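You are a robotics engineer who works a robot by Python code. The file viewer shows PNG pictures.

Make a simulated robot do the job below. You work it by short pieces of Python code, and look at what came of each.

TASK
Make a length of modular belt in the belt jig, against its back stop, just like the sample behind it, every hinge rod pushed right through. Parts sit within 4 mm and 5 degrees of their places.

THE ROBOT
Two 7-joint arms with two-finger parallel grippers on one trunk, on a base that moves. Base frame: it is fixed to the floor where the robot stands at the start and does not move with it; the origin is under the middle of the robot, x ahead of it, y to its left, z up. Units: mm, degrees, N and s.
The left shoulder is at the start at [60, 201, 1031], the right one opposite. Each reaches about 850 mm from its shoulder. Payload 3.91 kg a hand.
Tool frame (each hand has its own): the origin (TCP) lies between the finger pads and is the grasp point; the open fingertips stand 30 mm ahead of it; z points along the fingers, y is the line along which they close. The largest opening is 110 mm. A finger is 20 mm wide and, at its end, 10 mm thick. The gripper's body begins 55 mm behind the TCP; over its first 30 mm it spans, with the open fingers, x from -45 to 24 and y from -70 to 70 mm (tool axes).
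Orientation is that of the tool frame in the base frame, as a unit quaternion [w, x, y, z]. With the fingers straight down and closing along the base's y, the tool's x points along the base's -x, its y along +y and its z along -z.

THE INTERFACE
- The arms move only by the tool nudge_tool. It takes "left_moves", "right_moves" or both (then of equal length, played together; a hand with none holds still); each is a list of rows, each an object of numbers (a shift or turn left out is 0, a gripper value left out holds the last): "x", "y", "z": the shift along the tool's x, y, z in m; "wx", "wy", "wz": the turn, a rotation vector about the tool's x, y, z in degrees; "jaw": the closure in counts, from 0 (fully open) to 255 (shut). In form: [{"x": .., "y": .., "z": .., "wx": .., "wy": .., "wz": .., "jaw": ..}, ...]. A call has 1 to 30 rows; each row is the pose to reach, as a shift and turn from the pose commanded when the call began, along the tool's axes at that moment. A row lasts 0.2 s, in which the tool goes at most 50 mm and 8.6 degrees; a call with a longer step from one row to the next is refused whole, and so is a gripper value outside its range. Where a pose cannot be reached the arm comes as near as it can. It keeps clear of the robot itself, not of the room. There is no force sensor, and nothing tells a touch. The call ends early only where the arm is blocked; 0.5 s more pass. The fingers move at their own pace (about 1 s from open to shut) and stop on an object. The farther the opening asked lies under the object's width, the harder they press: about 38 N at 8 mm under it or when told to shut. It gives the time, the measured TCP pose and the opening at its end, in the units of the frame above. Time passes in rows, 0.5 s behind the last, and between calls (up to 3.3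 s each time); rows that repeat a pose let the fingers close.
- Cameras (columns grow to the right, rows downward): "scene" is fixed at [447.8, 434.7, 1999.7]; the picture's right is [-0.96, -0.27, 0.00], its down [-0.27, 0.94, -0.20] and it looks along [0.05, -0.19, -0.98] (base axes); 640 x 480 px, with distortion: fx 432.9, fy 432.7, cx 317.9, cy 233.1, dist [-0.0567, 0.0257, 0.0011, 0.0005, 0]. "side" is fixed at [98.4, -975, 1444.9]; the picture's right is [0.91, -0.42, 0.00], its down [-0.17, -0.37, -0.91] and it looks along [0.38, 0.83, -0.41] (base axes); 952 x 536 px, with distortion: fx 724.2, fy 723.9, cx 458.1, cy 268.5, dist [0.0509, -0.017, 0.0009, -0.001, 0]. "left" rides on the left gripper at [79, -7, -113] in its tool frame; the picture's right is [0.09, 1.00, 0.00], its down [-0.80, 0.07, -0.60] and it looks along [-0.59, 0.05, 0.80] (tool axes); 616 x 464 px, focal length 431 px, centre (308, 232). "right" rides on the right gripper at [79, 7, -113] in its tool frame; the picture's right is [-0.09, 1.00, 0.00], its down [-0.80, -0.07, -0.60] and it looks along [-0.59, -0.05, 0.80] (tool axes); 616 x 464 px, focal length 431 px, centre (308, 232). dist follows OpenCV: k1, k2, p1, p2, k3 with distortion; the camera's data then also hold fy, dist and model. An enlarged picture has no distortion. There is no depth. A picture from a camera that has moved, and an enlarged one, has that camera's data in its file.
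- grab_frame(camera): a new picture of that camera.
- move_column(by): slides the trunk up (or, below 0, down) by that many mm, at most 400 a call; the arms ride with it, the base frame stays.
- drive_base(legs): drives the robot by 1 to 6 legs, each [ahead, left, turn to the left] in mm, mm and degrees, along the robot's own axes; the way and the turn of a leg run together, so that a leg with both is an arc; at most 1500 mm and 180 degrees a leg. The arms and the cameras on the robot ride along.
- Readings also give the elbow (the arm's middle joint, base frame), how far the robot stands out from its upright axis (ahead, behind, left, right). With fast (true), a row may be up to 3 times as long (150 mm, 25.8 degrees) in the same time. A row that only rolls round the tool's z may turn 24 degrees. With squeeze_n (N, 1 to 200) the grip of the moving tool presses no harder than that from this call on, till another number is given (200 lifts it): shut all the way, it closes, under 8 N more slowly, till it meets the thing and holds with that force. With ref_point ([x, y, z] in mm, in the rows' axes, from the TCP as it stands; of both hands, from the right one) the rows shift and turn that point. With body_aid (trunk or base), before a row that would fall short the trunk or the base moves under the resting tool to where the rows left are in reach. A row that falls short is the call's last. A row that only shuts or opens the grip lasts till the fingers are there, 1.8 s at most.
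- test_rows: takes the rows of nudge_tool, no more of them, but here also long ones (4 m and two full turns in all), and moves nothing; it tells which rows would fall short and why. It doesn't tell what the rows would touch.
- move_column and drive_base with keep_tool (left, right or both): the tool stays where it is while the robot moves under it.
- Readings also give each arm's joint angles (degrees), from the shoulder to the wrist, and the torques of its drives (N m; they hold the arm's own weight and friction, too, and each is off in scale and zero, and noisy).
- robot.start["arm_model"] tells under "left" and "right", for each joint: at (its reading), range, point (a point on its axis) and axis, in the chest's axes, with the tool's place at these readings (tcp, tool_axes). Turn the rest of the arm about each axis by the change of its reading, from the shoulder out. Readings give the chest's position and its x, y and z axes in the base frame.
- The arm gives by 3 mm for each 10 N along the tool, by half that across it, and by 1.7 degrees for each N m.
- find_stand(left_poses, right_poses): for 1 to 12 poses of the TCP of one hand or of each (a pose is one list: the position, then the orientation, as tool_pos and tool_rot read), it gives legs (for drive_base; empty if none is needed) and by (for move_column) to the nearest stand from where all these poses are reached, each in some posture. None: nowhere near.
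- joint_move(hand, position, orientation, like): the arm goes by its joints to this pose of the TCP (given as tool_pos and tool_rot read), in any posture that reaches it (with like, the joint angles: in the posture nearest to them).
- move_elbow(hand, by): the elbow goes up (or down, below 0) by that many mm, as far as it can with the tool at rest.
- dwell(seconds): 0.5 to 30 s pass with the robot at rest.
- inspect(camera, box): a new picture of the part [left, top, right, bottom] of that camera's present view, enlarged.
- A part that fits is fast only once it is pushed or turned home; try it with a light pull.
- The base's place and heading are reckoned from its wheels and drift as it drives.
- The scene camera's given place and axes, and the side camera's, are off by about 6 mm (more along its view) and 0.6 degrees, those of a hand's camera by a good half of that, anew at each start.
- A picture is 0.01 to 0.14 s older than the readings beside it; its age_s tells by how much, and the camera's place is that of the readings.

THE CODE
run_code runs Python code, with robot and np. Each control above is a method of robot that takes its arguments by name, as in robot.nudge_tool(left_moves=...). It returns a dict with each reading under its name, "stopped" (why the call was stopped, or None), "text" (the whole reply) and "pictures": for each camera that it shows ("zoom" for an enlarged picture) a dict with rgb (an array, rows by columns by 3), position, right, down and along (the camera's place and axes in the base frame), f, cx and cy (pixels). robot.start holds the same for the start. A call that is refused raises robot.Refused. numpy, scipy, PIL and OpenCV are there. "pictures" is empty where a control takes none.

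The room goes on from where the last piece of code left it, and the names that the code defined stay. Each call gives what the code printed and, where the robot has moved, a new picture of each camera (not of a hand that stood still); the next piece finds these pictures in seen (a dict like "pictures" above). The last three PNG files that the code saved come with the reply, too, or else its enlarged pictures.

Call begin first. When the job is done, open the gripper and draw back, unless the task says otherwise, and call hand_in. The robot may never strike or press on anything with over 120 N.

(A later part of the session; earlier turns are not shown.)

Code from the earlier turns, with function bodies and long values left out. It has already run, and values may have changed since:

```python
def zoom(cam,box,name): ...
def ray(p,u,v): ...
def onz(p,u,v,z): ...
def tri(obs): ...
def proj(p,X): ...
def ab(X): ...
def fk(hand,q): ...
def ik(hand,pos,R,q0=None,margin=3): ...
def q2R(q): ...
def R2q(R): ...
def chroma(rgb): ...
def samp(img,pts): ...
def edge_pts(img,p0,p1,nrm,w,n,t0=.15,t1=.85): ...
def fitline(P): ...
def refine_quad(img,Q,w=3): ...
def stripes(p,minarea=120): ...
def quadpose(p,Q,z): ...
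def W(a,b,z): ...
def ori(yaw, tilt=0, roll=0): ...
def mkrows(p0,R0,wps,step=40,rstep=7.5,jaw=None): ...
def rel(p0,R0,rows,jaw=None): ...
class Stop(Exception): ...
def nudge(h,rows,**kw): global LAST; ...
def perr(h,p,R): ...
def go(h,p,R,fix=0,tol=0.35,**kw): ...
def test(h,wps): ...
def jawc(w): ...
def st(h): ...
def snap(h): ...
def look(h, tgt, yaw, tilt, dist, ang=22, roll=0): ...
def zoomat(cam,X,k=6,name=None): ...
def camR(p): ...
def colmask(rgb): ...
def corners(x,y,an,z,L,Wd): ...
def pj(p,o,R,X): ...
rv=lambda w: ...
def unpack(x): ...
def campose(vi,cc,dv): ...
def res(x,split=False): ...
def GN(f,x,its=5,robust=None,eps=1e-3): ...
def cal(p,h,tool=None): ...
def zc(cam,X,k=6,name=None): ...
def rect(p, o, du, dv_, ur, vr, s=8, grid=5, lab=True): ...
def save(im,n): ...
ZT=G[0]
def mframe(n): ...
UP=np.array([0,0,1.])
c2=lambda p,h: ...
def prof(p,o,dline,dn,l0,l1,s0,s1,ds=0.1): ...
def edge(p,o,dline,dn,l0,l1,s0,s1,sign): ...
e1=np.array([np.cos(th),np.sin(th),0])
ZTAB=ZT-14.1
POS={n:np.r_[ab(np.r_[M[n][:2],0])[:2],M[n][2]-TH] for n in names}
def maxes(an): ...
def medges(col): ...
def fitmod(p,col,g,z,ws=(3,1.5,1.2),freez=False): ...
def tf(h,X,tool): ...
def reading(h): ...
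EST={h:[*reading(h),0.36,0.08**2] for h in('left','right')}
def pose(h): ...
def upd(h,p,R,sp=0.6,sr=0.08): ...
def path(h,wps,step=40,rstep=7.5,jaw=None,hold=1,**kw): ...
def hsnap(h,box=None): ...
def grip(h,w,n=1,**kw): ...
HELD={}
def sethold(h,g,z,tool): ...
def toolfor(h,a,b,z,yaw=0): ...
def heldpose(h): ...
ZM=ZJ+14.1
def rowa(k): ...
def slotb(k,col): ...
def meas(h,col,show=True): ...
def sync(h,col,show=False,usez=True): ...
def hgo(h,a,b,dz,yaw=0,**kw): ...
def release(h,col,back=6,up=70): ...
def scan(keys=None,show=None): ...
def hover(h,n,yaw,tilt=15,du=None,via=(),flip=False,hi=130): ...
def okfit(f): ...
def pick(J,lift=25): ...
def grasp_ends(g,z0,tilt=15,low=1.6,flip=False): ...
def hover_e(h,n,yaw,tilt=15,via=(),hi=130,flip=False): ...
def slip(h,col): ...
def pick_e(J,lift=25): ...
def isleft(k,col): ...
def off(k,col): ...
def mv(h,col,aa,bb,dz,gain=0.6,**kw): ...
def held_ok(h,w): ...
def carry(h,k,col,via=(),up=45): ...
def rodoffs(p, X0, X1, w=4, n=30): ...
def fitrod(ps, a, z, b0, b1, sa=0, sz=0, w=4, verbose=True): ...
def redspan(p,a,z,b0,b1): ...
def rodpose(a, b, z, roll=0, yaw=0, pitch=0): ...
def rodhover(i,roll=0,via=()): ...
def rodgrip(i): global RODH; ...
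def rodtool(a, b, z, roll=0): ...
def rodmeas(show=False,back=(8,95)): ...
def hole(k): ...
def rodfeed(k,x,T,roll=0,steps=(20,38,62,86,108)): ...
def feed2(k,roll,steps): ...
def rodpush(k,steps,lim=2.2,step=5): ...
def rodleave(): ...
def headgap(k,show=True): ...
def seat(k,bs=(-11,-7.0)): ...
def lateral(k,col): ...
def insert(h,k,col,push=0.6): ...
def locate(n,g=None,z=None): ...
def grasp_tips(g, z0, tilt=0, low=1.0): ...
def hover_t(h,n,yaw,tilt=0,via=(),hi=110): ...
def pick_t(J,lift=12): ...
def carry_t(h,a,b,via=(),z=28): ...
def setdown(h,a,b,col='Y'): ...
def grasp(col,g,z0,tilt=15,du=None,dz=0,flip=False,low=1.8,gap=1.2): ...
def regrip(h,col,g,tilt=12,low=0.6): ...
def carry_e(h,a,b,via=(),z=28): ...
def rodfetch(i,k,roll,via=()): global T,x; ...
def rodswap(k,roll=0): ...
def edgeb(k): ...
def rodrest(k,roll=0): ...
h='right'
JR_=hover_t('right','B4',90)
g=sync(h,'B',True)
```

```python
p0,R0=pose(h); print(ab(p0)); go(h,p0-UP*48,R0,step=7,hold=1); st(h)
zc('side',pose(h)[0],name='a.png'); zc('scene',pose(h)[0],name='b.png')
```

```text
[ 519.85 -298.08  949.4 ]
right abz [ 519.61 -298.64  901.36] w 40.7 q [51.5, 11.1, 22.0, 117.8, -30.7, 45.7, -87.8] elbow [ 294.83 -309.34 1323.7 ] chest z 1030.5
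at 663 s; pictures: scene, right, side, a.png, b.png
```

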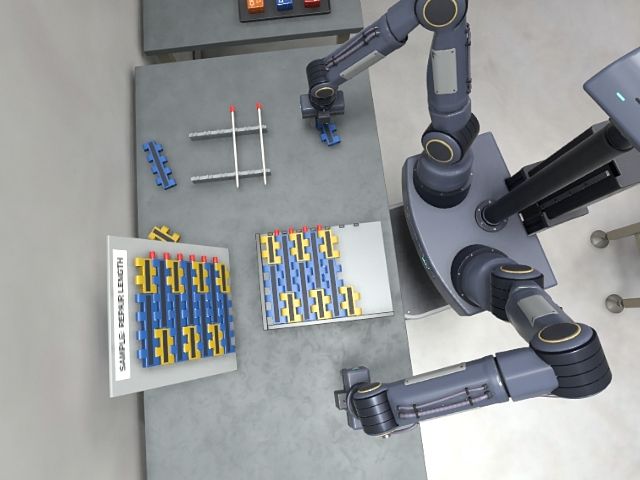

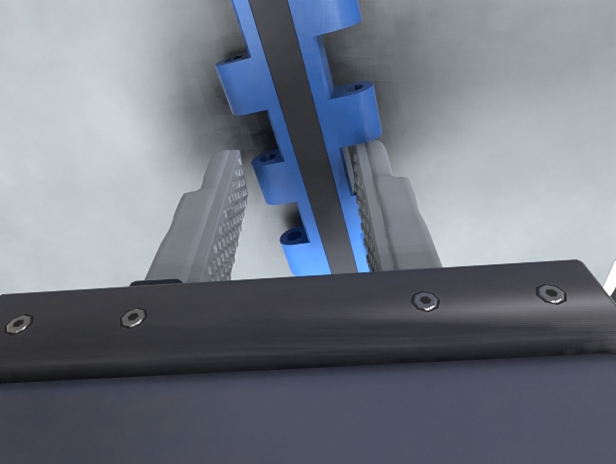

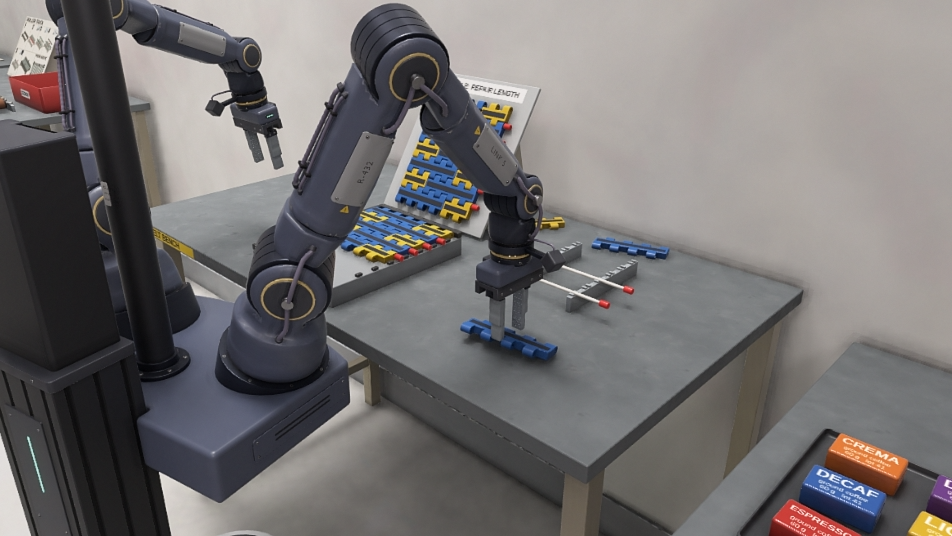

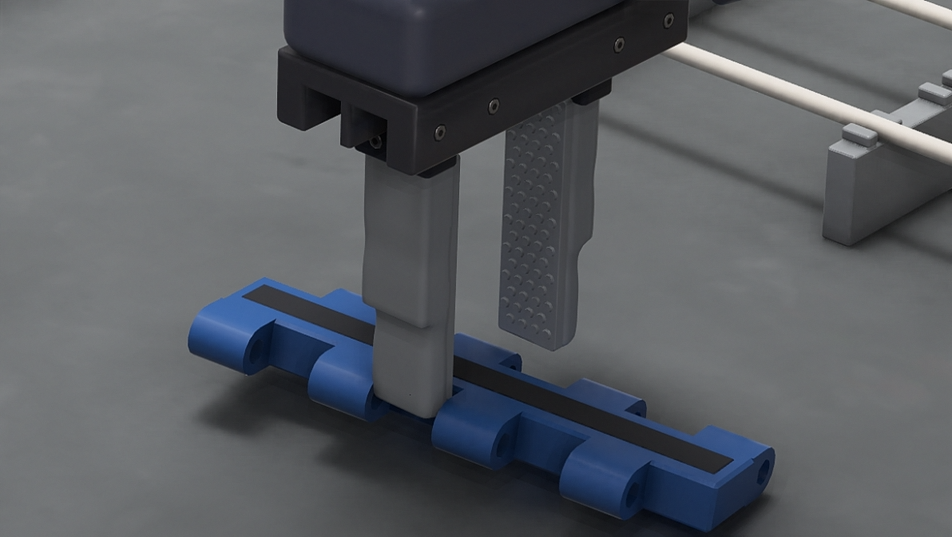

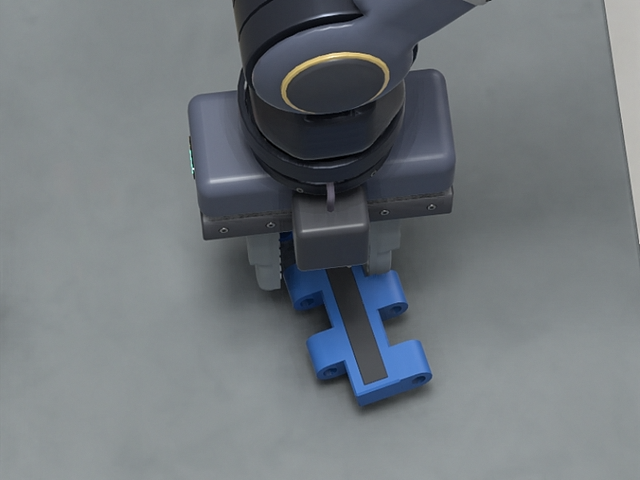

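```python
grip(h,54,2); p0,R0=pose(h); tgt=p0.copy(); tgt[2]=ZTAB+30+7
go(h,tgt,R0,step=3,hold=2); st(h); save(hsnap(h)['rgb'],'c.png'); zc('side',pose(h)[0],name='b.png')
```

```text
right abz [ 519.31 -298.98  887.86] w 53.7 q [51.1, 13.0, 21.1, 118.3, -32.7, 43.7, -85.7] elbow [ 303.77 -311.08 1320.7 ] chest z 1030.5
at 665 s; pictures: scene, right, side, c.png, b.png
```

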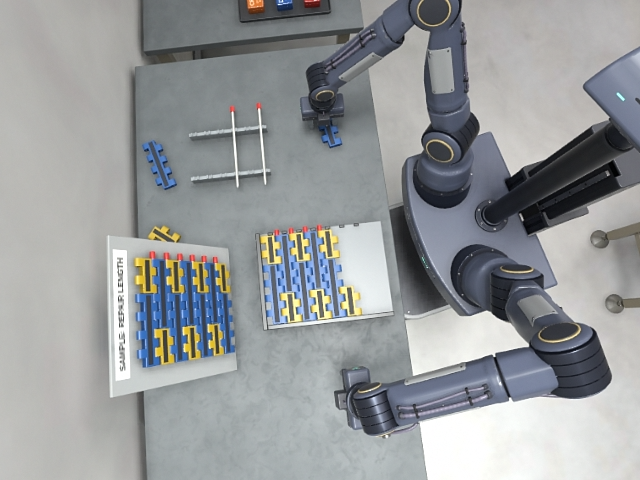

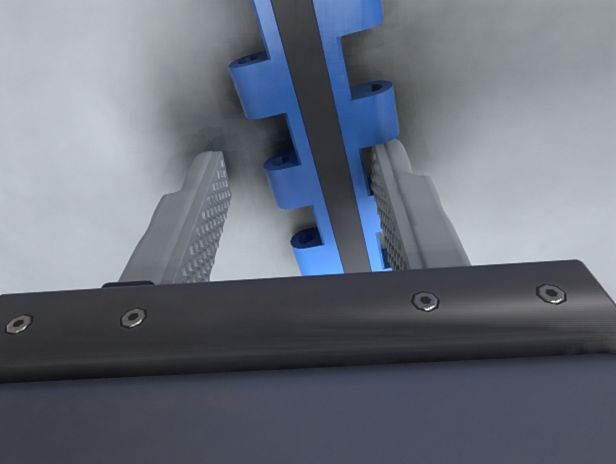

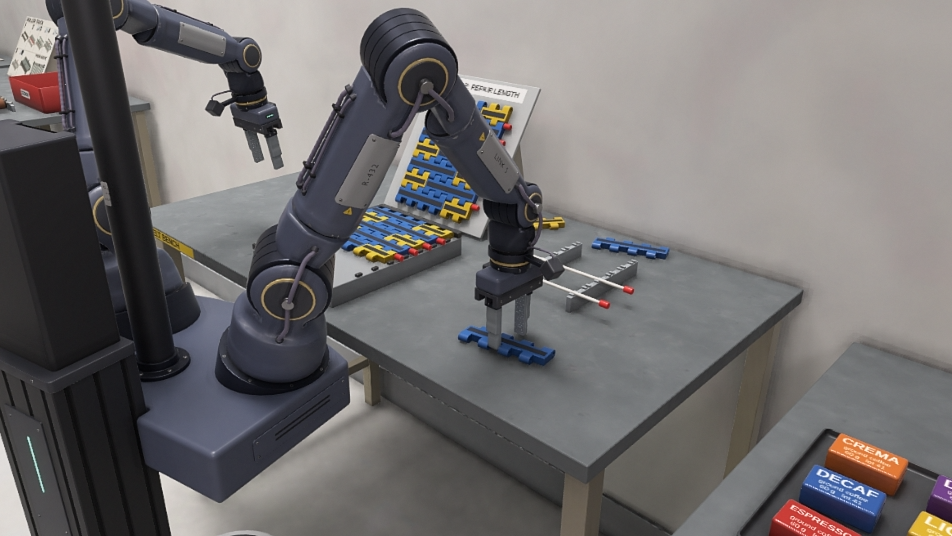

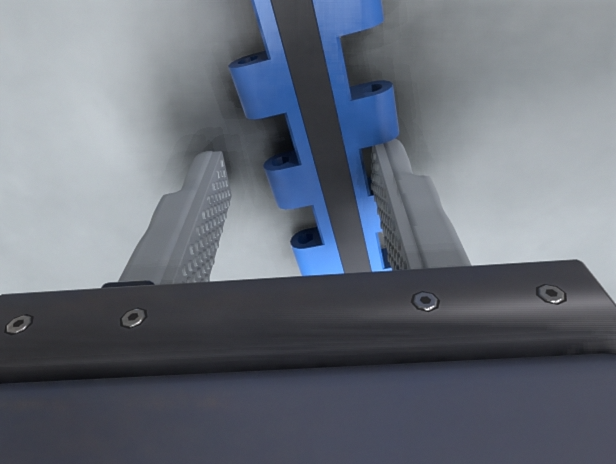

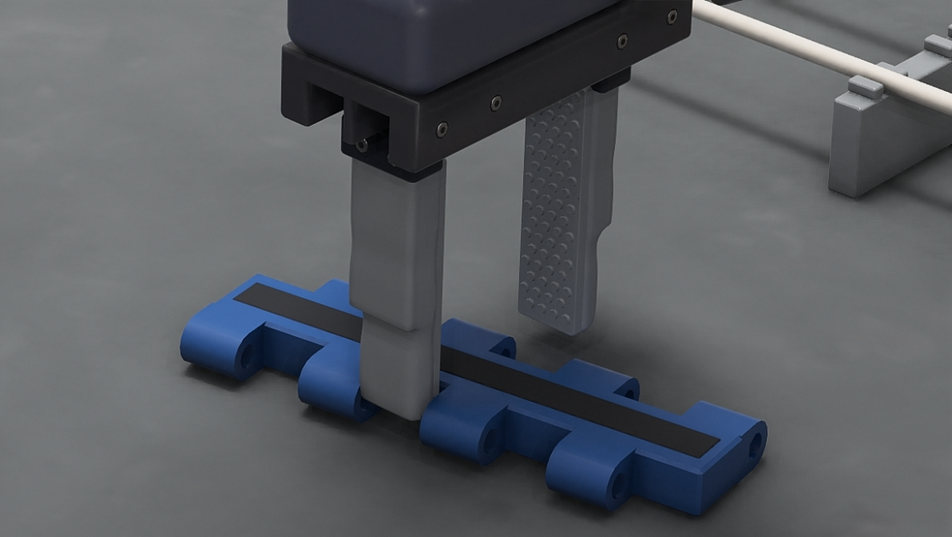

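```python
tgt[2]=ZTAB+30+2.0; go(h,tgt,R0,step=2,hold=2)
print(grip(h,28,2)); f=fitmod(hsnap(h),'B',(ab(tgt)[0]-7,-305,90),ZT,ws=(6,4,2,1.2)); print(f); save(hsnap(h)['rgb'],'a.png')
nudge(h,[dict(jaw=jawc(w)) for w in (38,42,46,50,54,58,62,66,70,74,78,82,82,82)]); st(h); zc('side',pose(h)[0],name='b.png')
```

```text
36.3
(array([ 512.48, -305.  ,   90.45]), [103, 0, 0], 0.04)
right abz [ 519.83 -298.74  882.72] w 82.3 q [51.0, 13.9, 20.8, 118.4, -33.3, 43.0, -85.6] elbow [ 303.45 -317.69 1317.  ] chest z 1030.5
at 671 s; pictures: scene, right, side, a.png, b.png
```

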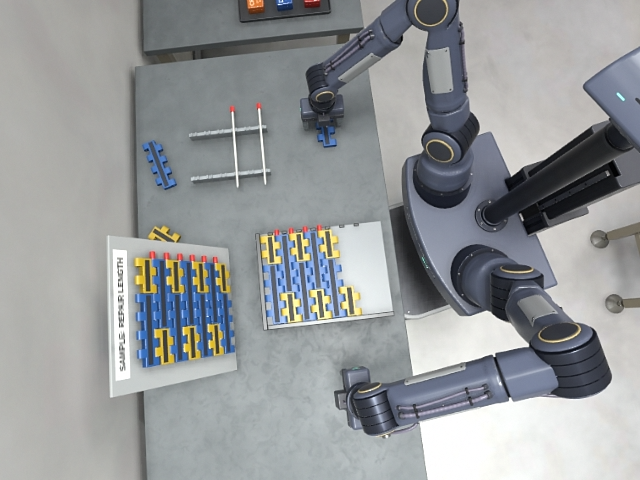

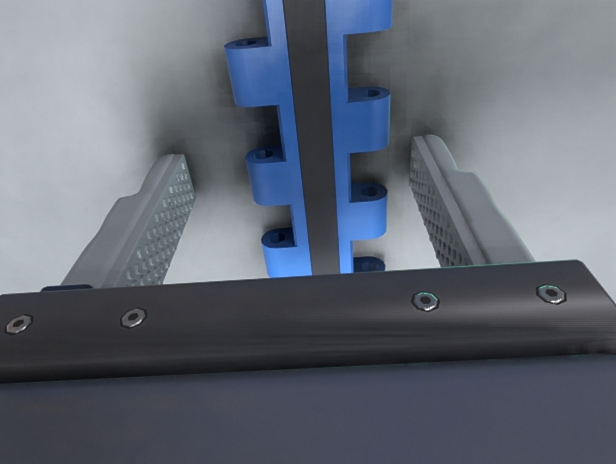

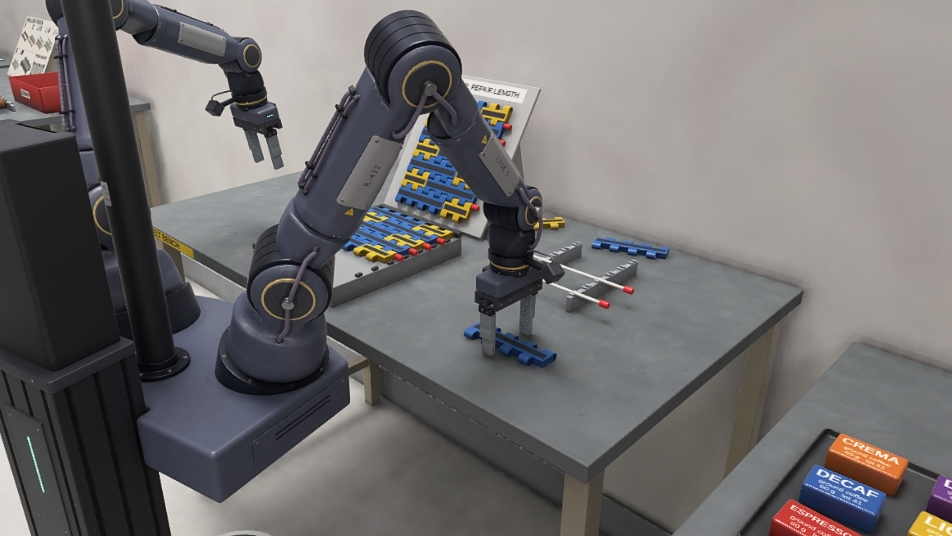

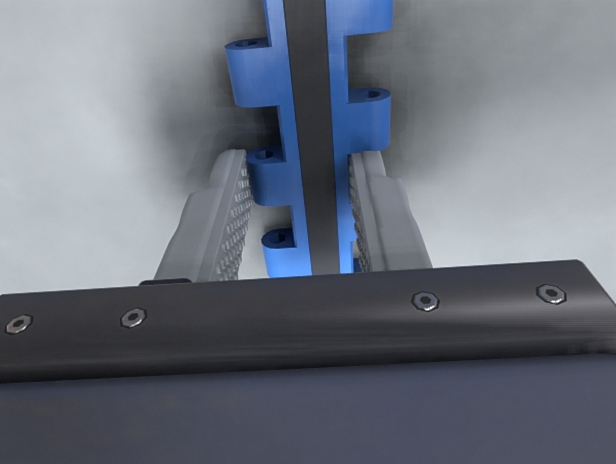

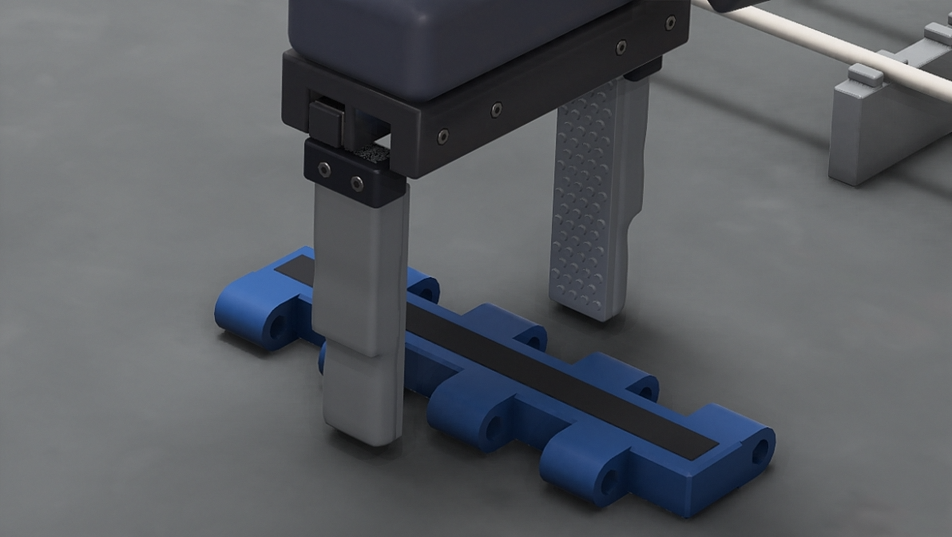

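```python
def close_gap(h,g):
    # near finger in the middle gap, far finger on the lug opposite; g = module pose (a,b,axis), axis pointing to the hand's forward
    w=grip(h,27,2); f0=fitmod(hsnap(h),'B',g,ZT,ws=(5,3,1.5,1.2)); T0=pose(h); print('  width',w,f0); assert abs(w-37)<2.5
    yw=f0[0][2] if f0 is not None and f0[1][0]>15 else g[2]
    fw,lf=maxes(yw); c=T0[0]+T0[1][:,2]*24; c[2]=ZT; c=c-fw*9.5+lf*7.3
    print('  centre',ab(c)); HELD[h]=(T0[1].T@(c-T0[0]),T0[1].T@np.array([-fw,-lf,UP]).T)
close_gap(h,(512.5,-308.2,90.4))
p0,R0=pose(h); go(h,p0+UP*10,R0,step=5); slip(h,'B'); held_ok(h,37)
def carry_g(h,a,b,via=(),z=28):
    X,yw=heldpose(h); p0,R0=pose(h); go(h,p0+UP*(ZM+z-X[2]),R0,step=15,hold=0); held_ok(h,37)
    path(h,list(via)+[toolfor(h,a,b,ZM+z)],step=22,rstep=4.5); held_ok(h,37); slip(h,'B')
def setdown_g(h,a,b):
    hgo(h,a,b,6,step=10,hold=2); hsnap(h); hgo(h,a,b,-0.2,step=3,hold=2)
    nudge(h,[dict(jaw=jawc(w)) for w in (38,42,46,50,52,52)]); p,R=pose(h); go(h,p-e1*4.5,R,step=2.5)
    nudge(h,[dict(jaw=jawc(w)) for w in (56,60,64,66,66,66)]); go(h,p-e1*7.3,R,step=2.5); go(h,p-e1*7.3+UP*26,R,step=8,hold=0)
go(h,*toolfor(h,510,-200,ZT+12),step=18); slip(h,'B')
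carry_g(h,rowa(6)-42,96,via=[toolfor(h,500,-100,ZM+28)]); st(h); setdown_g(h,rowa(6)-42,96); zc('scene',W(470,96,ZM),name='a.png')
```

```text
width 36.3 (array([ 512.53, -308.2 ,   90.68]), [104, 0, 0], 0.05)
  centre [ 512.56 -308.52  864.94]
  slip (array([-0.03, -0.  , -0.  ]), [104, 0, 0]) w 36.3
  slip (array([-0.03, -0.  , -0.01]), [104, 0, 0]) w 36.3
  slip (array([-0.03,  0.  , -0.03]), [104, 0, 0]) w 36.3
right abz [469.91 106.24 952.21] w 36.3 q [-9.9, 37.5, 37.7, 108.2, -41.0, 63.4, -6.9] elbow [ 435.05 -172.88 1296.9 ] chest z 1032.4
at 690 s; pictures: scene, right, side, a.png
```

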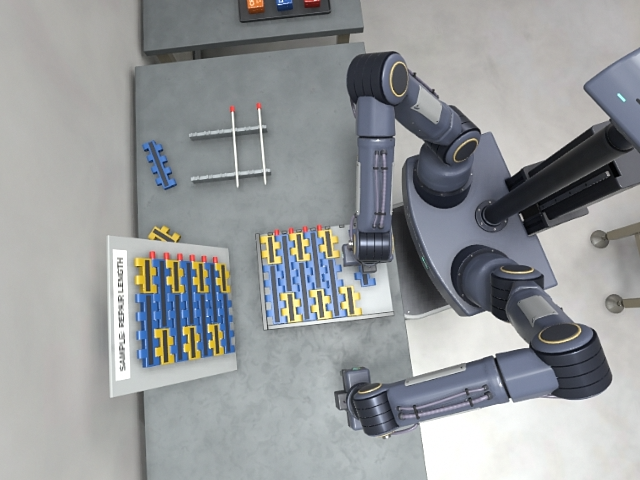

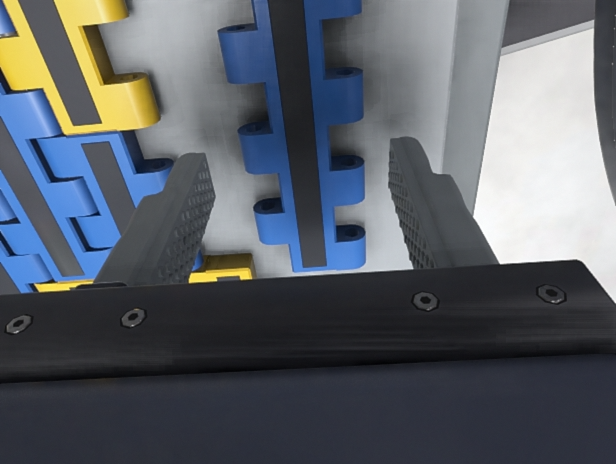

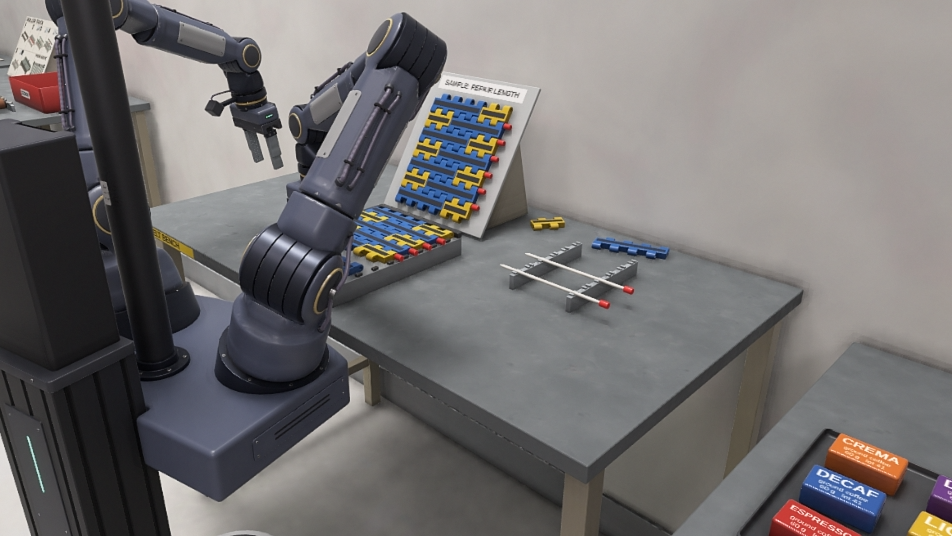

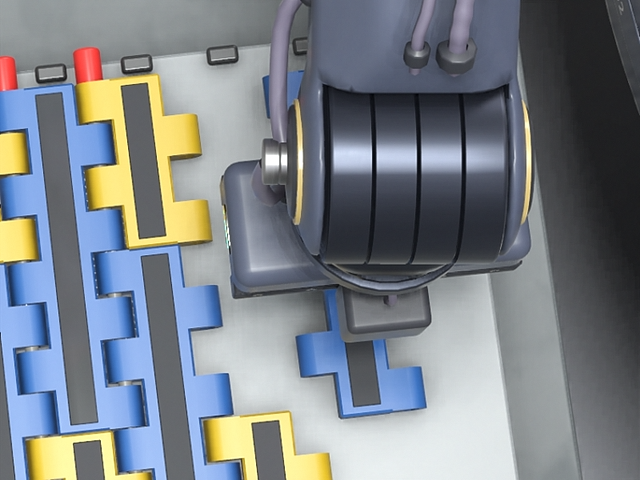

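```python
p0,R0=pose(h); go(h,p0+UP*25,R0); LAST=robot.move_elbow(hand='right',by=35); print(LAST['stopped']); EST[h][2]+=1; upd(h,*reading(h)); st(h)
regrip(h,'B',(rowa(6)-42,96,90),low=0.8); g=sync(h,'B',True); assert g is not None; st(h)
insert(h,6,'B',push=0.0); release(h,'B'); go(h,W(620,-120,1000),ori(40,5)); scan([(5,'B'),(5,'Y'),(6,'Y'),(6,'B')],show=(540,127))
```

```text
None
right abz [460.29 106.61 973.86] w 66.4 q [-28.0, 30.0, 15.8, 107.5, -25.6, 60.5, -18.5] elbow [ 372.67 -152.17 1333.1 ] chest z 1030.7
  regrip [461.  96.  90.] scene (array([460.12,  96.66,  90.2 ]), [140, 12, 12], 0.11) hand (array([459.52,  97.27,  90.28]), [96, 12, 12], 0.06) 66.4
  width 55.2 (array([459.65,  96.36,  90.31]), [80, 12, 12], 0.07) [ 0.06 -0.56  0.01]
  in tool [-24.07  -9.43  23.42]
  slip (array([ 0.01,  0.05, -0.08]), [80, 12, 12]) w 55.2
  sync [460.19  96.82  90.34] [140, 12, 12] z 2.14 dz side 0.67 was [459.62  96.61] 1.67
right abz [431.78 105.98 925.28] w 55.2 q [-54.8, 31.8, -8.4, 120.2, -30.1, 40.8, 82.2] elbow [ 312.81 -101.34 1351.3 ] chest z 1030.7
  lateral range 0.9 2.61 aim 1.75
  sync [476.59  93.83  89.83] [140, 12, 12] z 2.85 dz side -0.12 was [476.25  93.81] 2.94
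  sync [477.57  90.79  90.06] [124, 12, 12] z 0.88 dz side -0.08 was [477.34  90.9 ] 0.93
  sync [484.54  90.55  90.07] [124, 12, 12] z 0.76 dz side -0.42 was [484.56  90.75] 1.06
  sync [493.8   90.95  90.05] [124, 12, 12] z 0.77 dz side 0.09 was [493.84  90.66] 0.71
  sync [503.34  90.28  90.09] [123, 12, 12] z 0.67 dz side 0.24 was [502.83  90.53] 0.5
  sync [503.9   91.05  90.02] [123, 12, 12] z 0.05 dz side 0.41 was [504.04  91.07] -0.24
(5, 'B') (array([1.17, 1.51, 0.18]), [140, 12, 12])
(5, 'Y') (array([1.57, 2.1 , 0.32]), [64, 12, 12])
(6, 'Y') (array([1.14, 1.51, 0.01]), [64, 12, 12])
(6, 'B') (array([1.57, 2.27, 0.01]), [140, 12, 12])
at 711 s; pictures: scene, right, side, b.png, a.png
```

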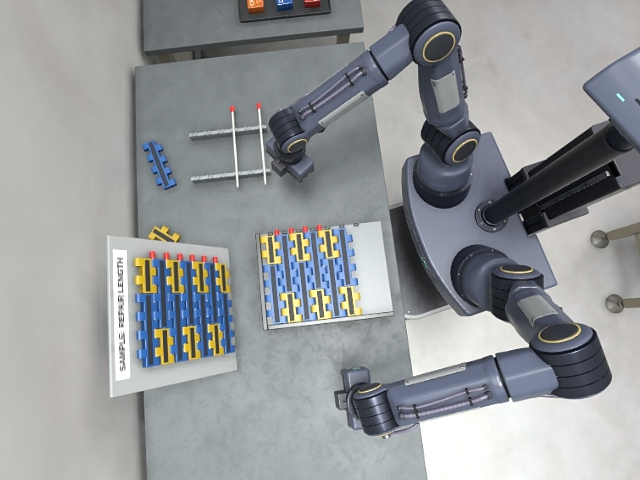

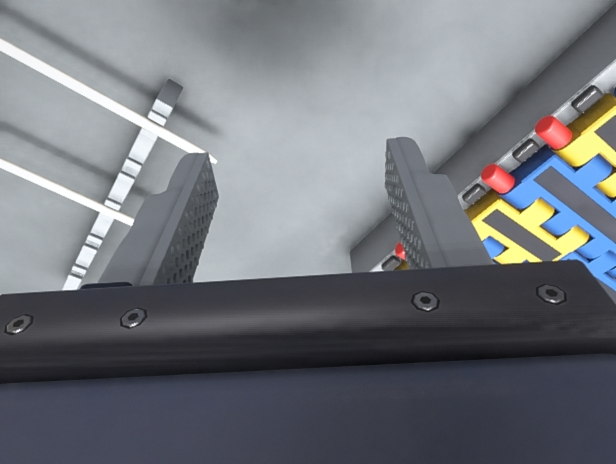

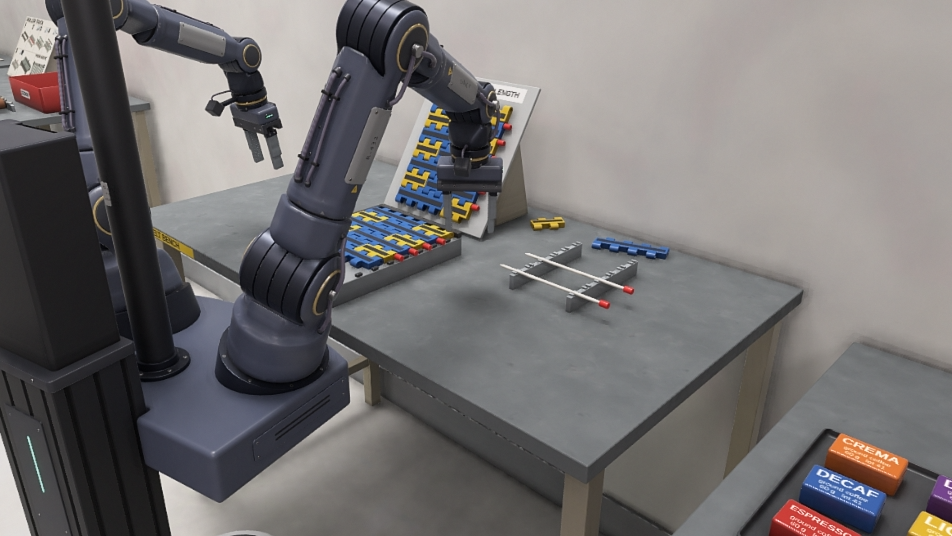

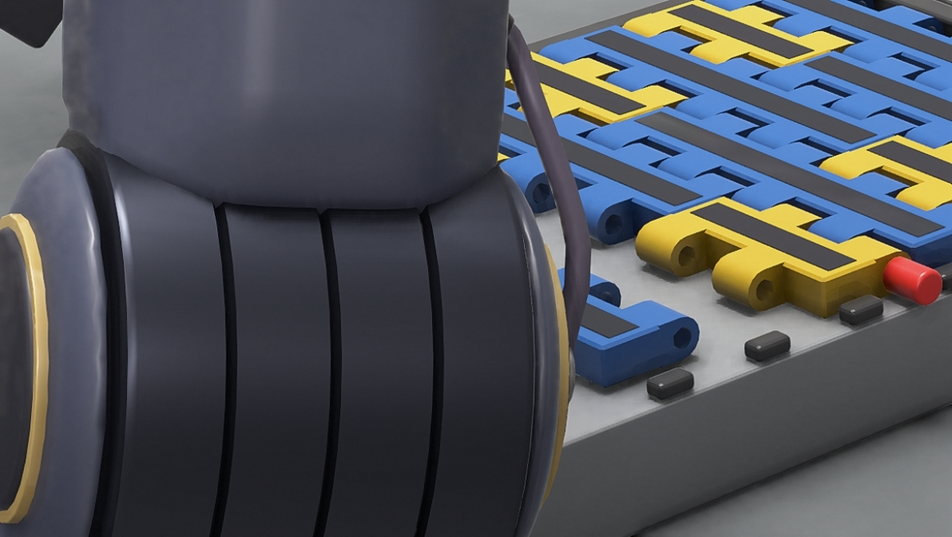

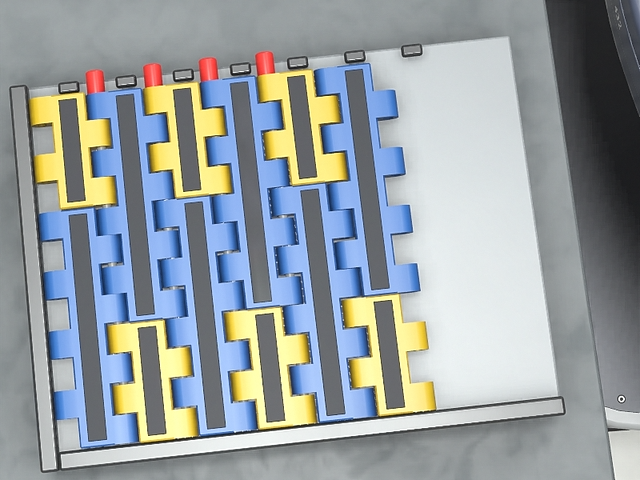

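```python
rodfetch(2,5,0)
rodrest(5)
```

```text
right abz [ 770.01 -252.26  907.97] w 21.9 q [16.3, 45.1, -3.1, 61.6, -18.2, 67.4, -90.2] elbow [ 477.78 -252.95 1232.8 ] chest z 1031.8
(array([ 0.01, -0.26,  0.07]), array([ 0.06, -0.11,  0.04]))
  rod width 4.4
  rod in tool {'tip': array([-120.93,    0.  ,   24.43]), 'd': array([-1.,  0.,  0.])}
  rod a 523.14 z 898.50 yaw -0.09 pitch -0.30 [30, 28] dia [5.8, 6.0]
  pred tip [523.07 -13.03 898.32] yaw/pitch [-0.04  0.01] meas tip a,z [523.12 898.46]
right abz [ 523.18 -133.96  922.72] w 4.4 q [1.5, 13.9, 1.0, 121.9, -28.0, 47.6, -58.7] elbow [ 326.03 -252.2  1338.1 ] chest z 1030.4
  hole 523.571316202465 897.95
  tip b 20 err [-0.06  0.15  0.25] [-0.01  0.05  0.02] read [-0.64  0.78  0.54]
  tip b 38 err [0.   0.56 0.12] [0.   0.11 0.01] read [0.08 1.06 0.14]
  tip b 62 err [ 0.05  0.51 -0.68] [ 0.07 -0.4  -0.07] read [-0.79  1.02 -1.96]
  tip b 86 err [ 0.25  0.82 -0.36] [ 0.02 -0.26  0.02] read [ 0.59  1.43 -0.66]
  tip b 108 err [ 0.41  0.04 -0.07] [-0.11  0.11 -0.  ] read [ 0.56 -0.23 -0.76]
  head (np.float64(-134.6), np.float64(-118.4)) (np.float64(-135.7), np.float64(-115.3)) w 0.1
  push b -130 err [0.06 0.23 0.3 ] read [-0.35 -0.24 -0.55]
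  push b -110 err [-0.    0.15 -0.03] read [0.28 0.37 0.35]
  push b -90 err [-0.18  0.29  0.04] read [-0.22  1.12 -0.05]
  push b -70 err [ 0.04  0.02 -0.13] read [ 0.03  0.59 -0.55]
  push b -52 err [-0.3   0.28 -0.02] read [-0.88  0.36 -0.35]
  push b -35 err [0.15 0.05 0.17] read [-0.25 -0.38  0.85]
  push b -20.5 err [-0.32  0.11  0.23] read [-1.19  0.52  0.15]
(6, 'B') (array([1.19, 2.13, 0.12]), [140, 12, 12])
(6, 'Y') (array([1.16, 1.52, 0.04]), [64, 12, 12])
  push b -11.968808024508093 err [-0.24  0.29 -0.25] read [-1.    0.98 -0.95]
  push b -9.668808024508092 err [ 0.19 -0.13 -0.09] read [-0.47  0.19  0.35]
(5, 'B') (array([ 1.2 ,  1.52, -0.07]), [139, 12, 12])
(5, 'Y') (array([1.71, 2.12, 0.1 ]), [64, 12, 12])
(6, 'B') (array([1.33, 2.12, 0.21]), [140, 12, 12])
(6, 'Y') (array([1.15, 1.51, 0.03]), [64, 12, 12])
  rod 5 head (np.float64(0.0), np.float64(14.1)) belt edge 15.5 head end to edge 15.5
at 752 s; pictures: scene, right, side, a.png, b.png
```

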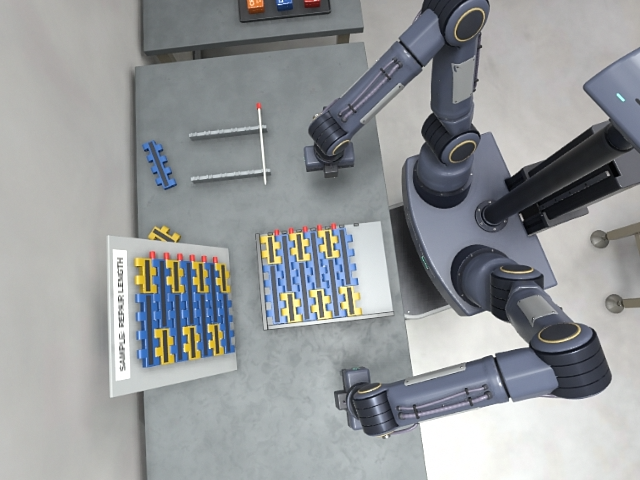

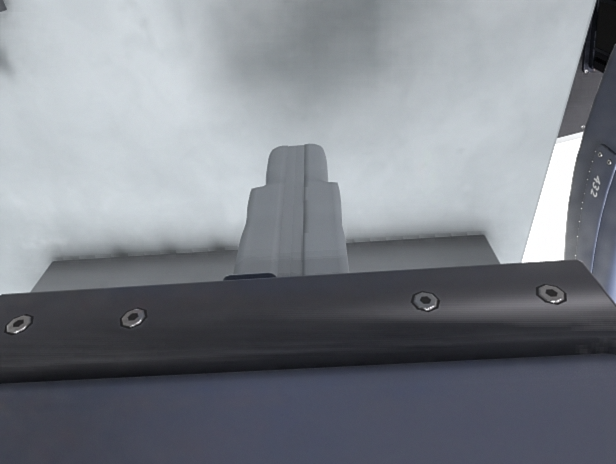

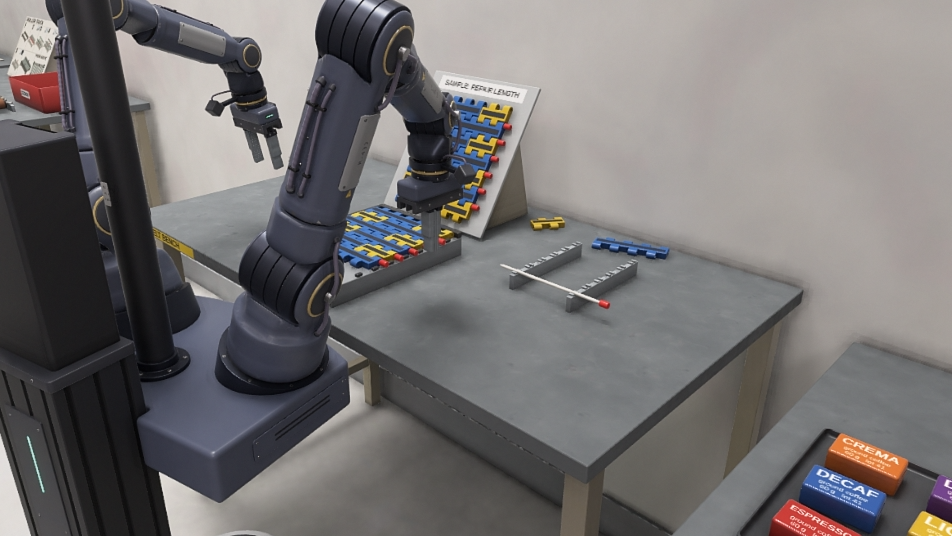

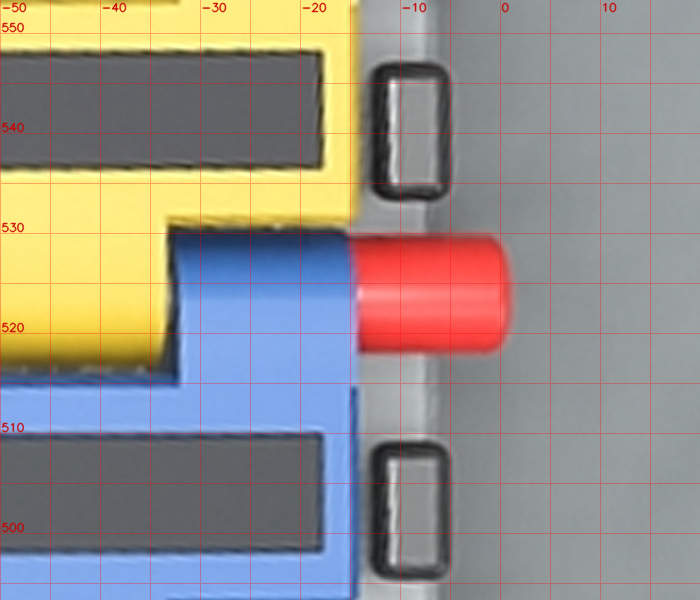

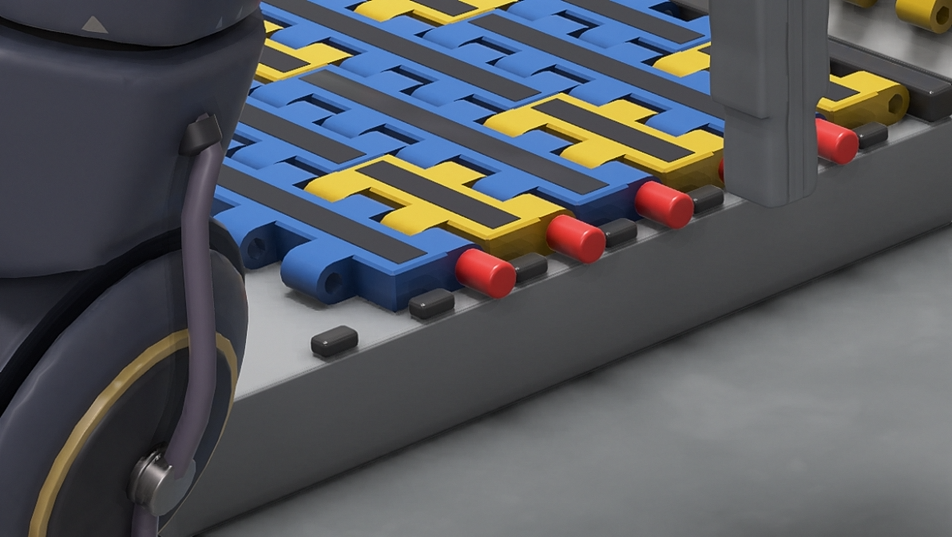

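```python
locate('B1'); ps=zc('scene',W(*POS['Y5'][:2],ZT),name='a.png'); print(fitmod(ps,'Y',POS['Y5'],ZT),fitmod(zc('side',W(*POS['Y5'][:2],ZT)),'Y',POS['Y5'],ZT))
def farpose(g,du,tilt,dyaw=0,low=0.8,gap=1.5):
    gp,gR=grasp('Y',(g[0],g[1],g[2]-90),ZTAB,tilt,du=du,low=low,gap=gap); T=gp+gR[:,2]*30; R=rv(UP*dyaw)@gR; return T-R[:,2]*30,R
def bodypts(p,R):
    P=[(x,y,z) for x in(-45,24) for y in(-72,72) for z in(-55,-125)]+[(x,y,z) for x in(-62,) for y in(-22,22) for z in(-95,-145)]+[(x,y,z) for x in(62,112) for y in(-14,28) for z in(-100,-145)]
    return np.array([ab(p+R@np.array(q,float)) for q in P])
gp,gR=farpose(POS['Y5'],-28.5,37,-8); B=bodypts(gp,gR); print(B.max(0),B.min(0),ab(gp))
via=[(W(720,-150,1010),ori(45,25)),(gp-gR[:,2]*60+UP*25,gR)]
print(test(h,via+[(gp-gR[:,2]*25,gR),(gp,gR)]))
gp2,gR2=farpose(POS['B1'],-47.5,31); B=bodypts(gp2,gR2); print(B.max(0),B.min(0),ab(gp2)); print(test(h,[(W(720,-200,1010),ori(18,25)),(gp2-gR2[:,2]*50,gR2),(gp2,gR2)]))
```

```text
B1 was [ 993.36 -234.08  107.81] now (array([ 993.23, -234.15,  107.84]), [140, 12, 12], 0.11)
(array([985.64, -23.23, 142.88]), [57, 4, 12], 0.09) (array([985.67, -22.84, 142.79]), [58, 12, 12], 0.25)
[ 990.33   17.92 1034.73] [ 792.54 -169.72  894.08] [937.51 -35.1  881.62]
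every row is in reach
[ 975.34 -128.57 1038.73] [ 772.47 -294.82  910.54] [ 943.52 -200.25  882.51]
every row is in reach
at 752 s; pictures: scene, side, a.png
```

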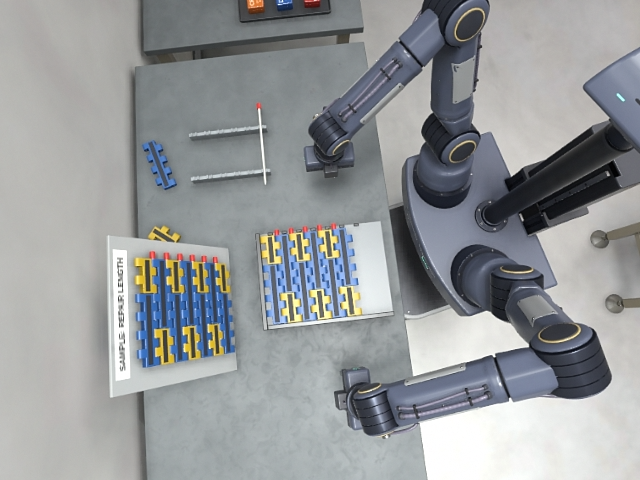

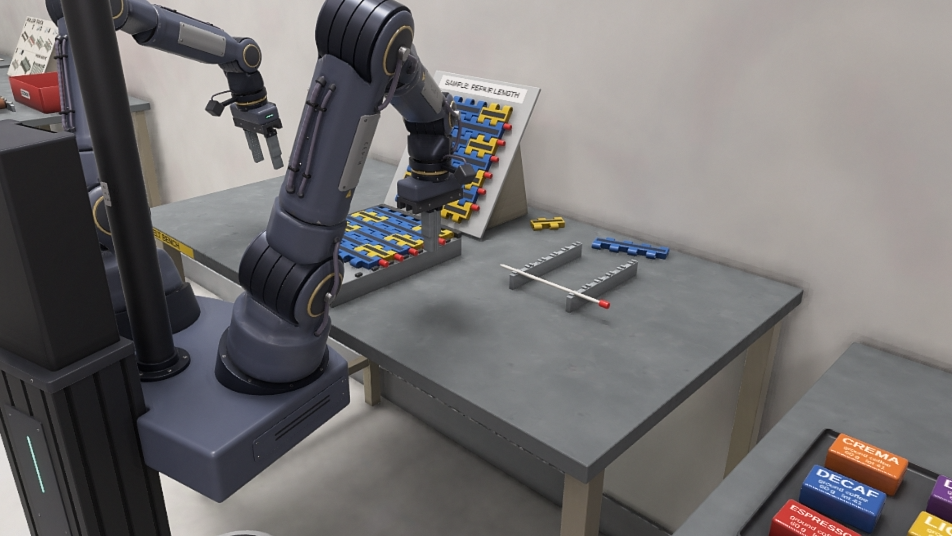

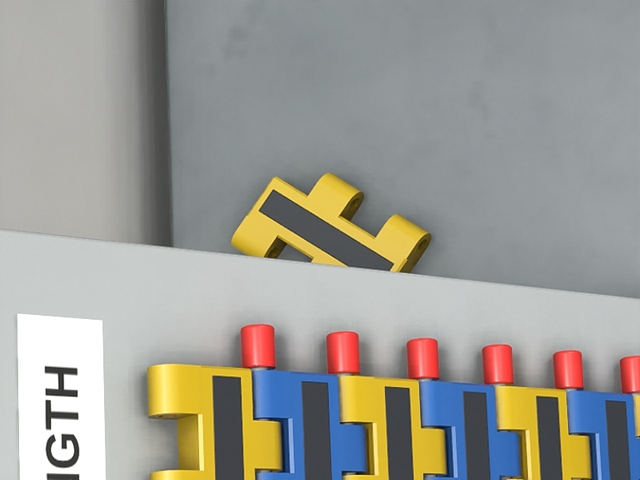

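```python
path(h,via,jaw=jawc(28),step=30,rstep=6,hold=1); e=go(h,gp-gR[:,2]*25,gR,step=10,hold=2); print(e); st(h)
print(fitmod(hsnap(h),'Y',POS['Y5'],ZT)); zc('side',W(900,-30,910),k=5,name='b.png'); zc('scene',W(900,-30,930),k=5,name='a.png')
```

```text
(array([-0.46, -0.96,  0.18]), array([-0.15, -0.26, -0.4 ]))
right abz [926.39 -46.67 901.76] w 28.1 q [8.7, 65.7, 2.1, 37.1, 5.3, 47.1, -49.0] elbow [ 537.58 -184.29 1146.2 ] chest z 1030.3
(array([983.74, -24.44, 143.35]), [35, 12, 12], 0.26)
at 757 s; pictures: scene, right, side, b.png, a.png
```

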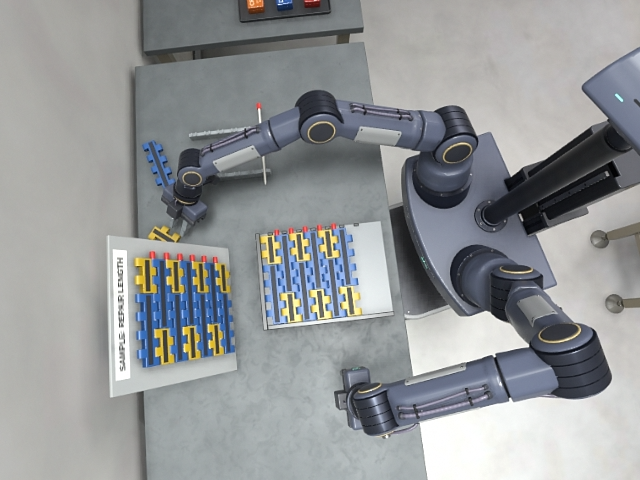

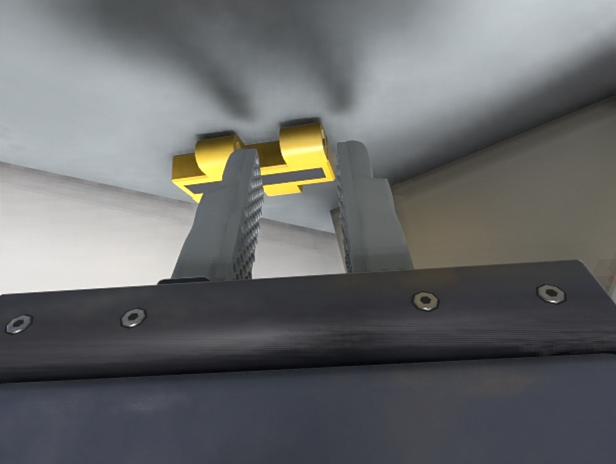

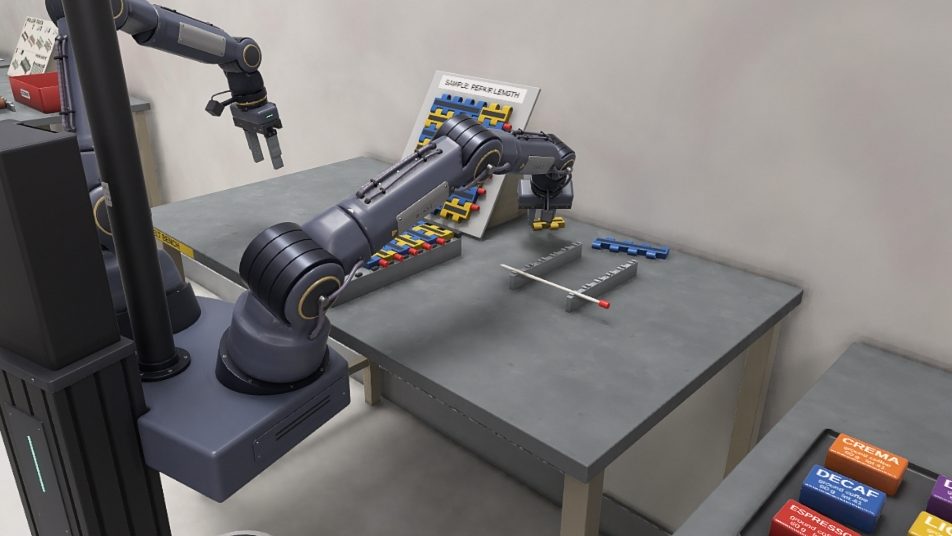

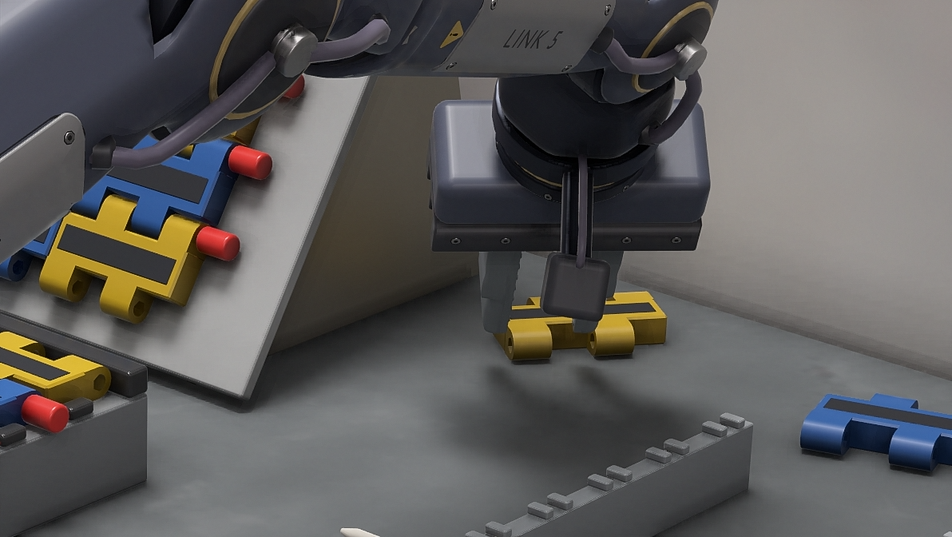

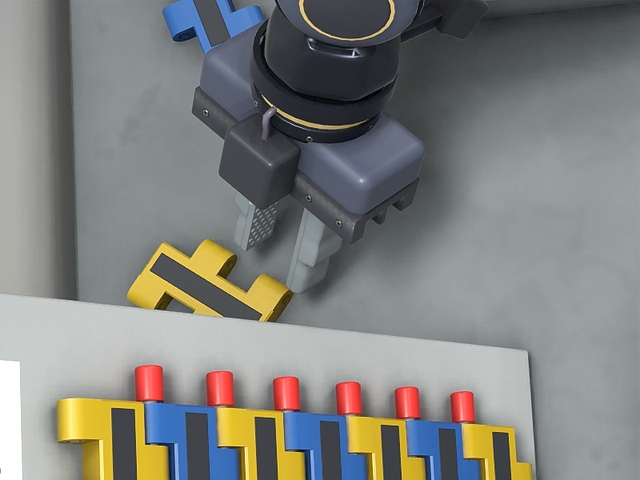

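```python
e=go(h,gp-UP*0.3,gR,step=5,hold=2); hsnap(h); print(perr(h,gp,gR)); st(h)
w=grip(h,13,2); print(w); f0=fitmod(hsnap(h),'Y',POS['Y5']+[0,0,-4],ZT,ws=(6,4,2,1.2)); print(f0); assert abs(w-17.5)<2
p0,R0=pose(h); d=-ab(R0[:,2]); d=W(d[0],d[1],0); d/=np.linalg.norm(d)
go(h,p0+d*15+UP*0.5,R0,step=3,hold=2); st(h); ps=zc('scene',W(960,-40,ZT),name='a.png'); zc('side',W(950,-40,870),name='b.png')
```

```text
(array([ 0.22,  0.33, -0.4 ]), array([ 0.28,  0.06, -0.27]))
right abz [937.73 -34.77 881.21] w 28.1 q [8.5, 70.9, 2.3, 30.5, 5.4, 48.4, -48.8] elbow [ 547.74 -173.73 1117.5 ] chest z 1030.3
17.0
(array([984.22, -28.99, 133.9 ]), [34, 12, 11], 0.27)
right abz [927.21 -45.43 881.66] w 17.0 q [9.6, 67.5, 2.9, 37.1, 5.7, 45.8, -50.3] elbow [ 539.74 -185.86 1135.9 ] chest z 1030.3
at 762 s; pictures: scene, right, side, a.png, b.png
```

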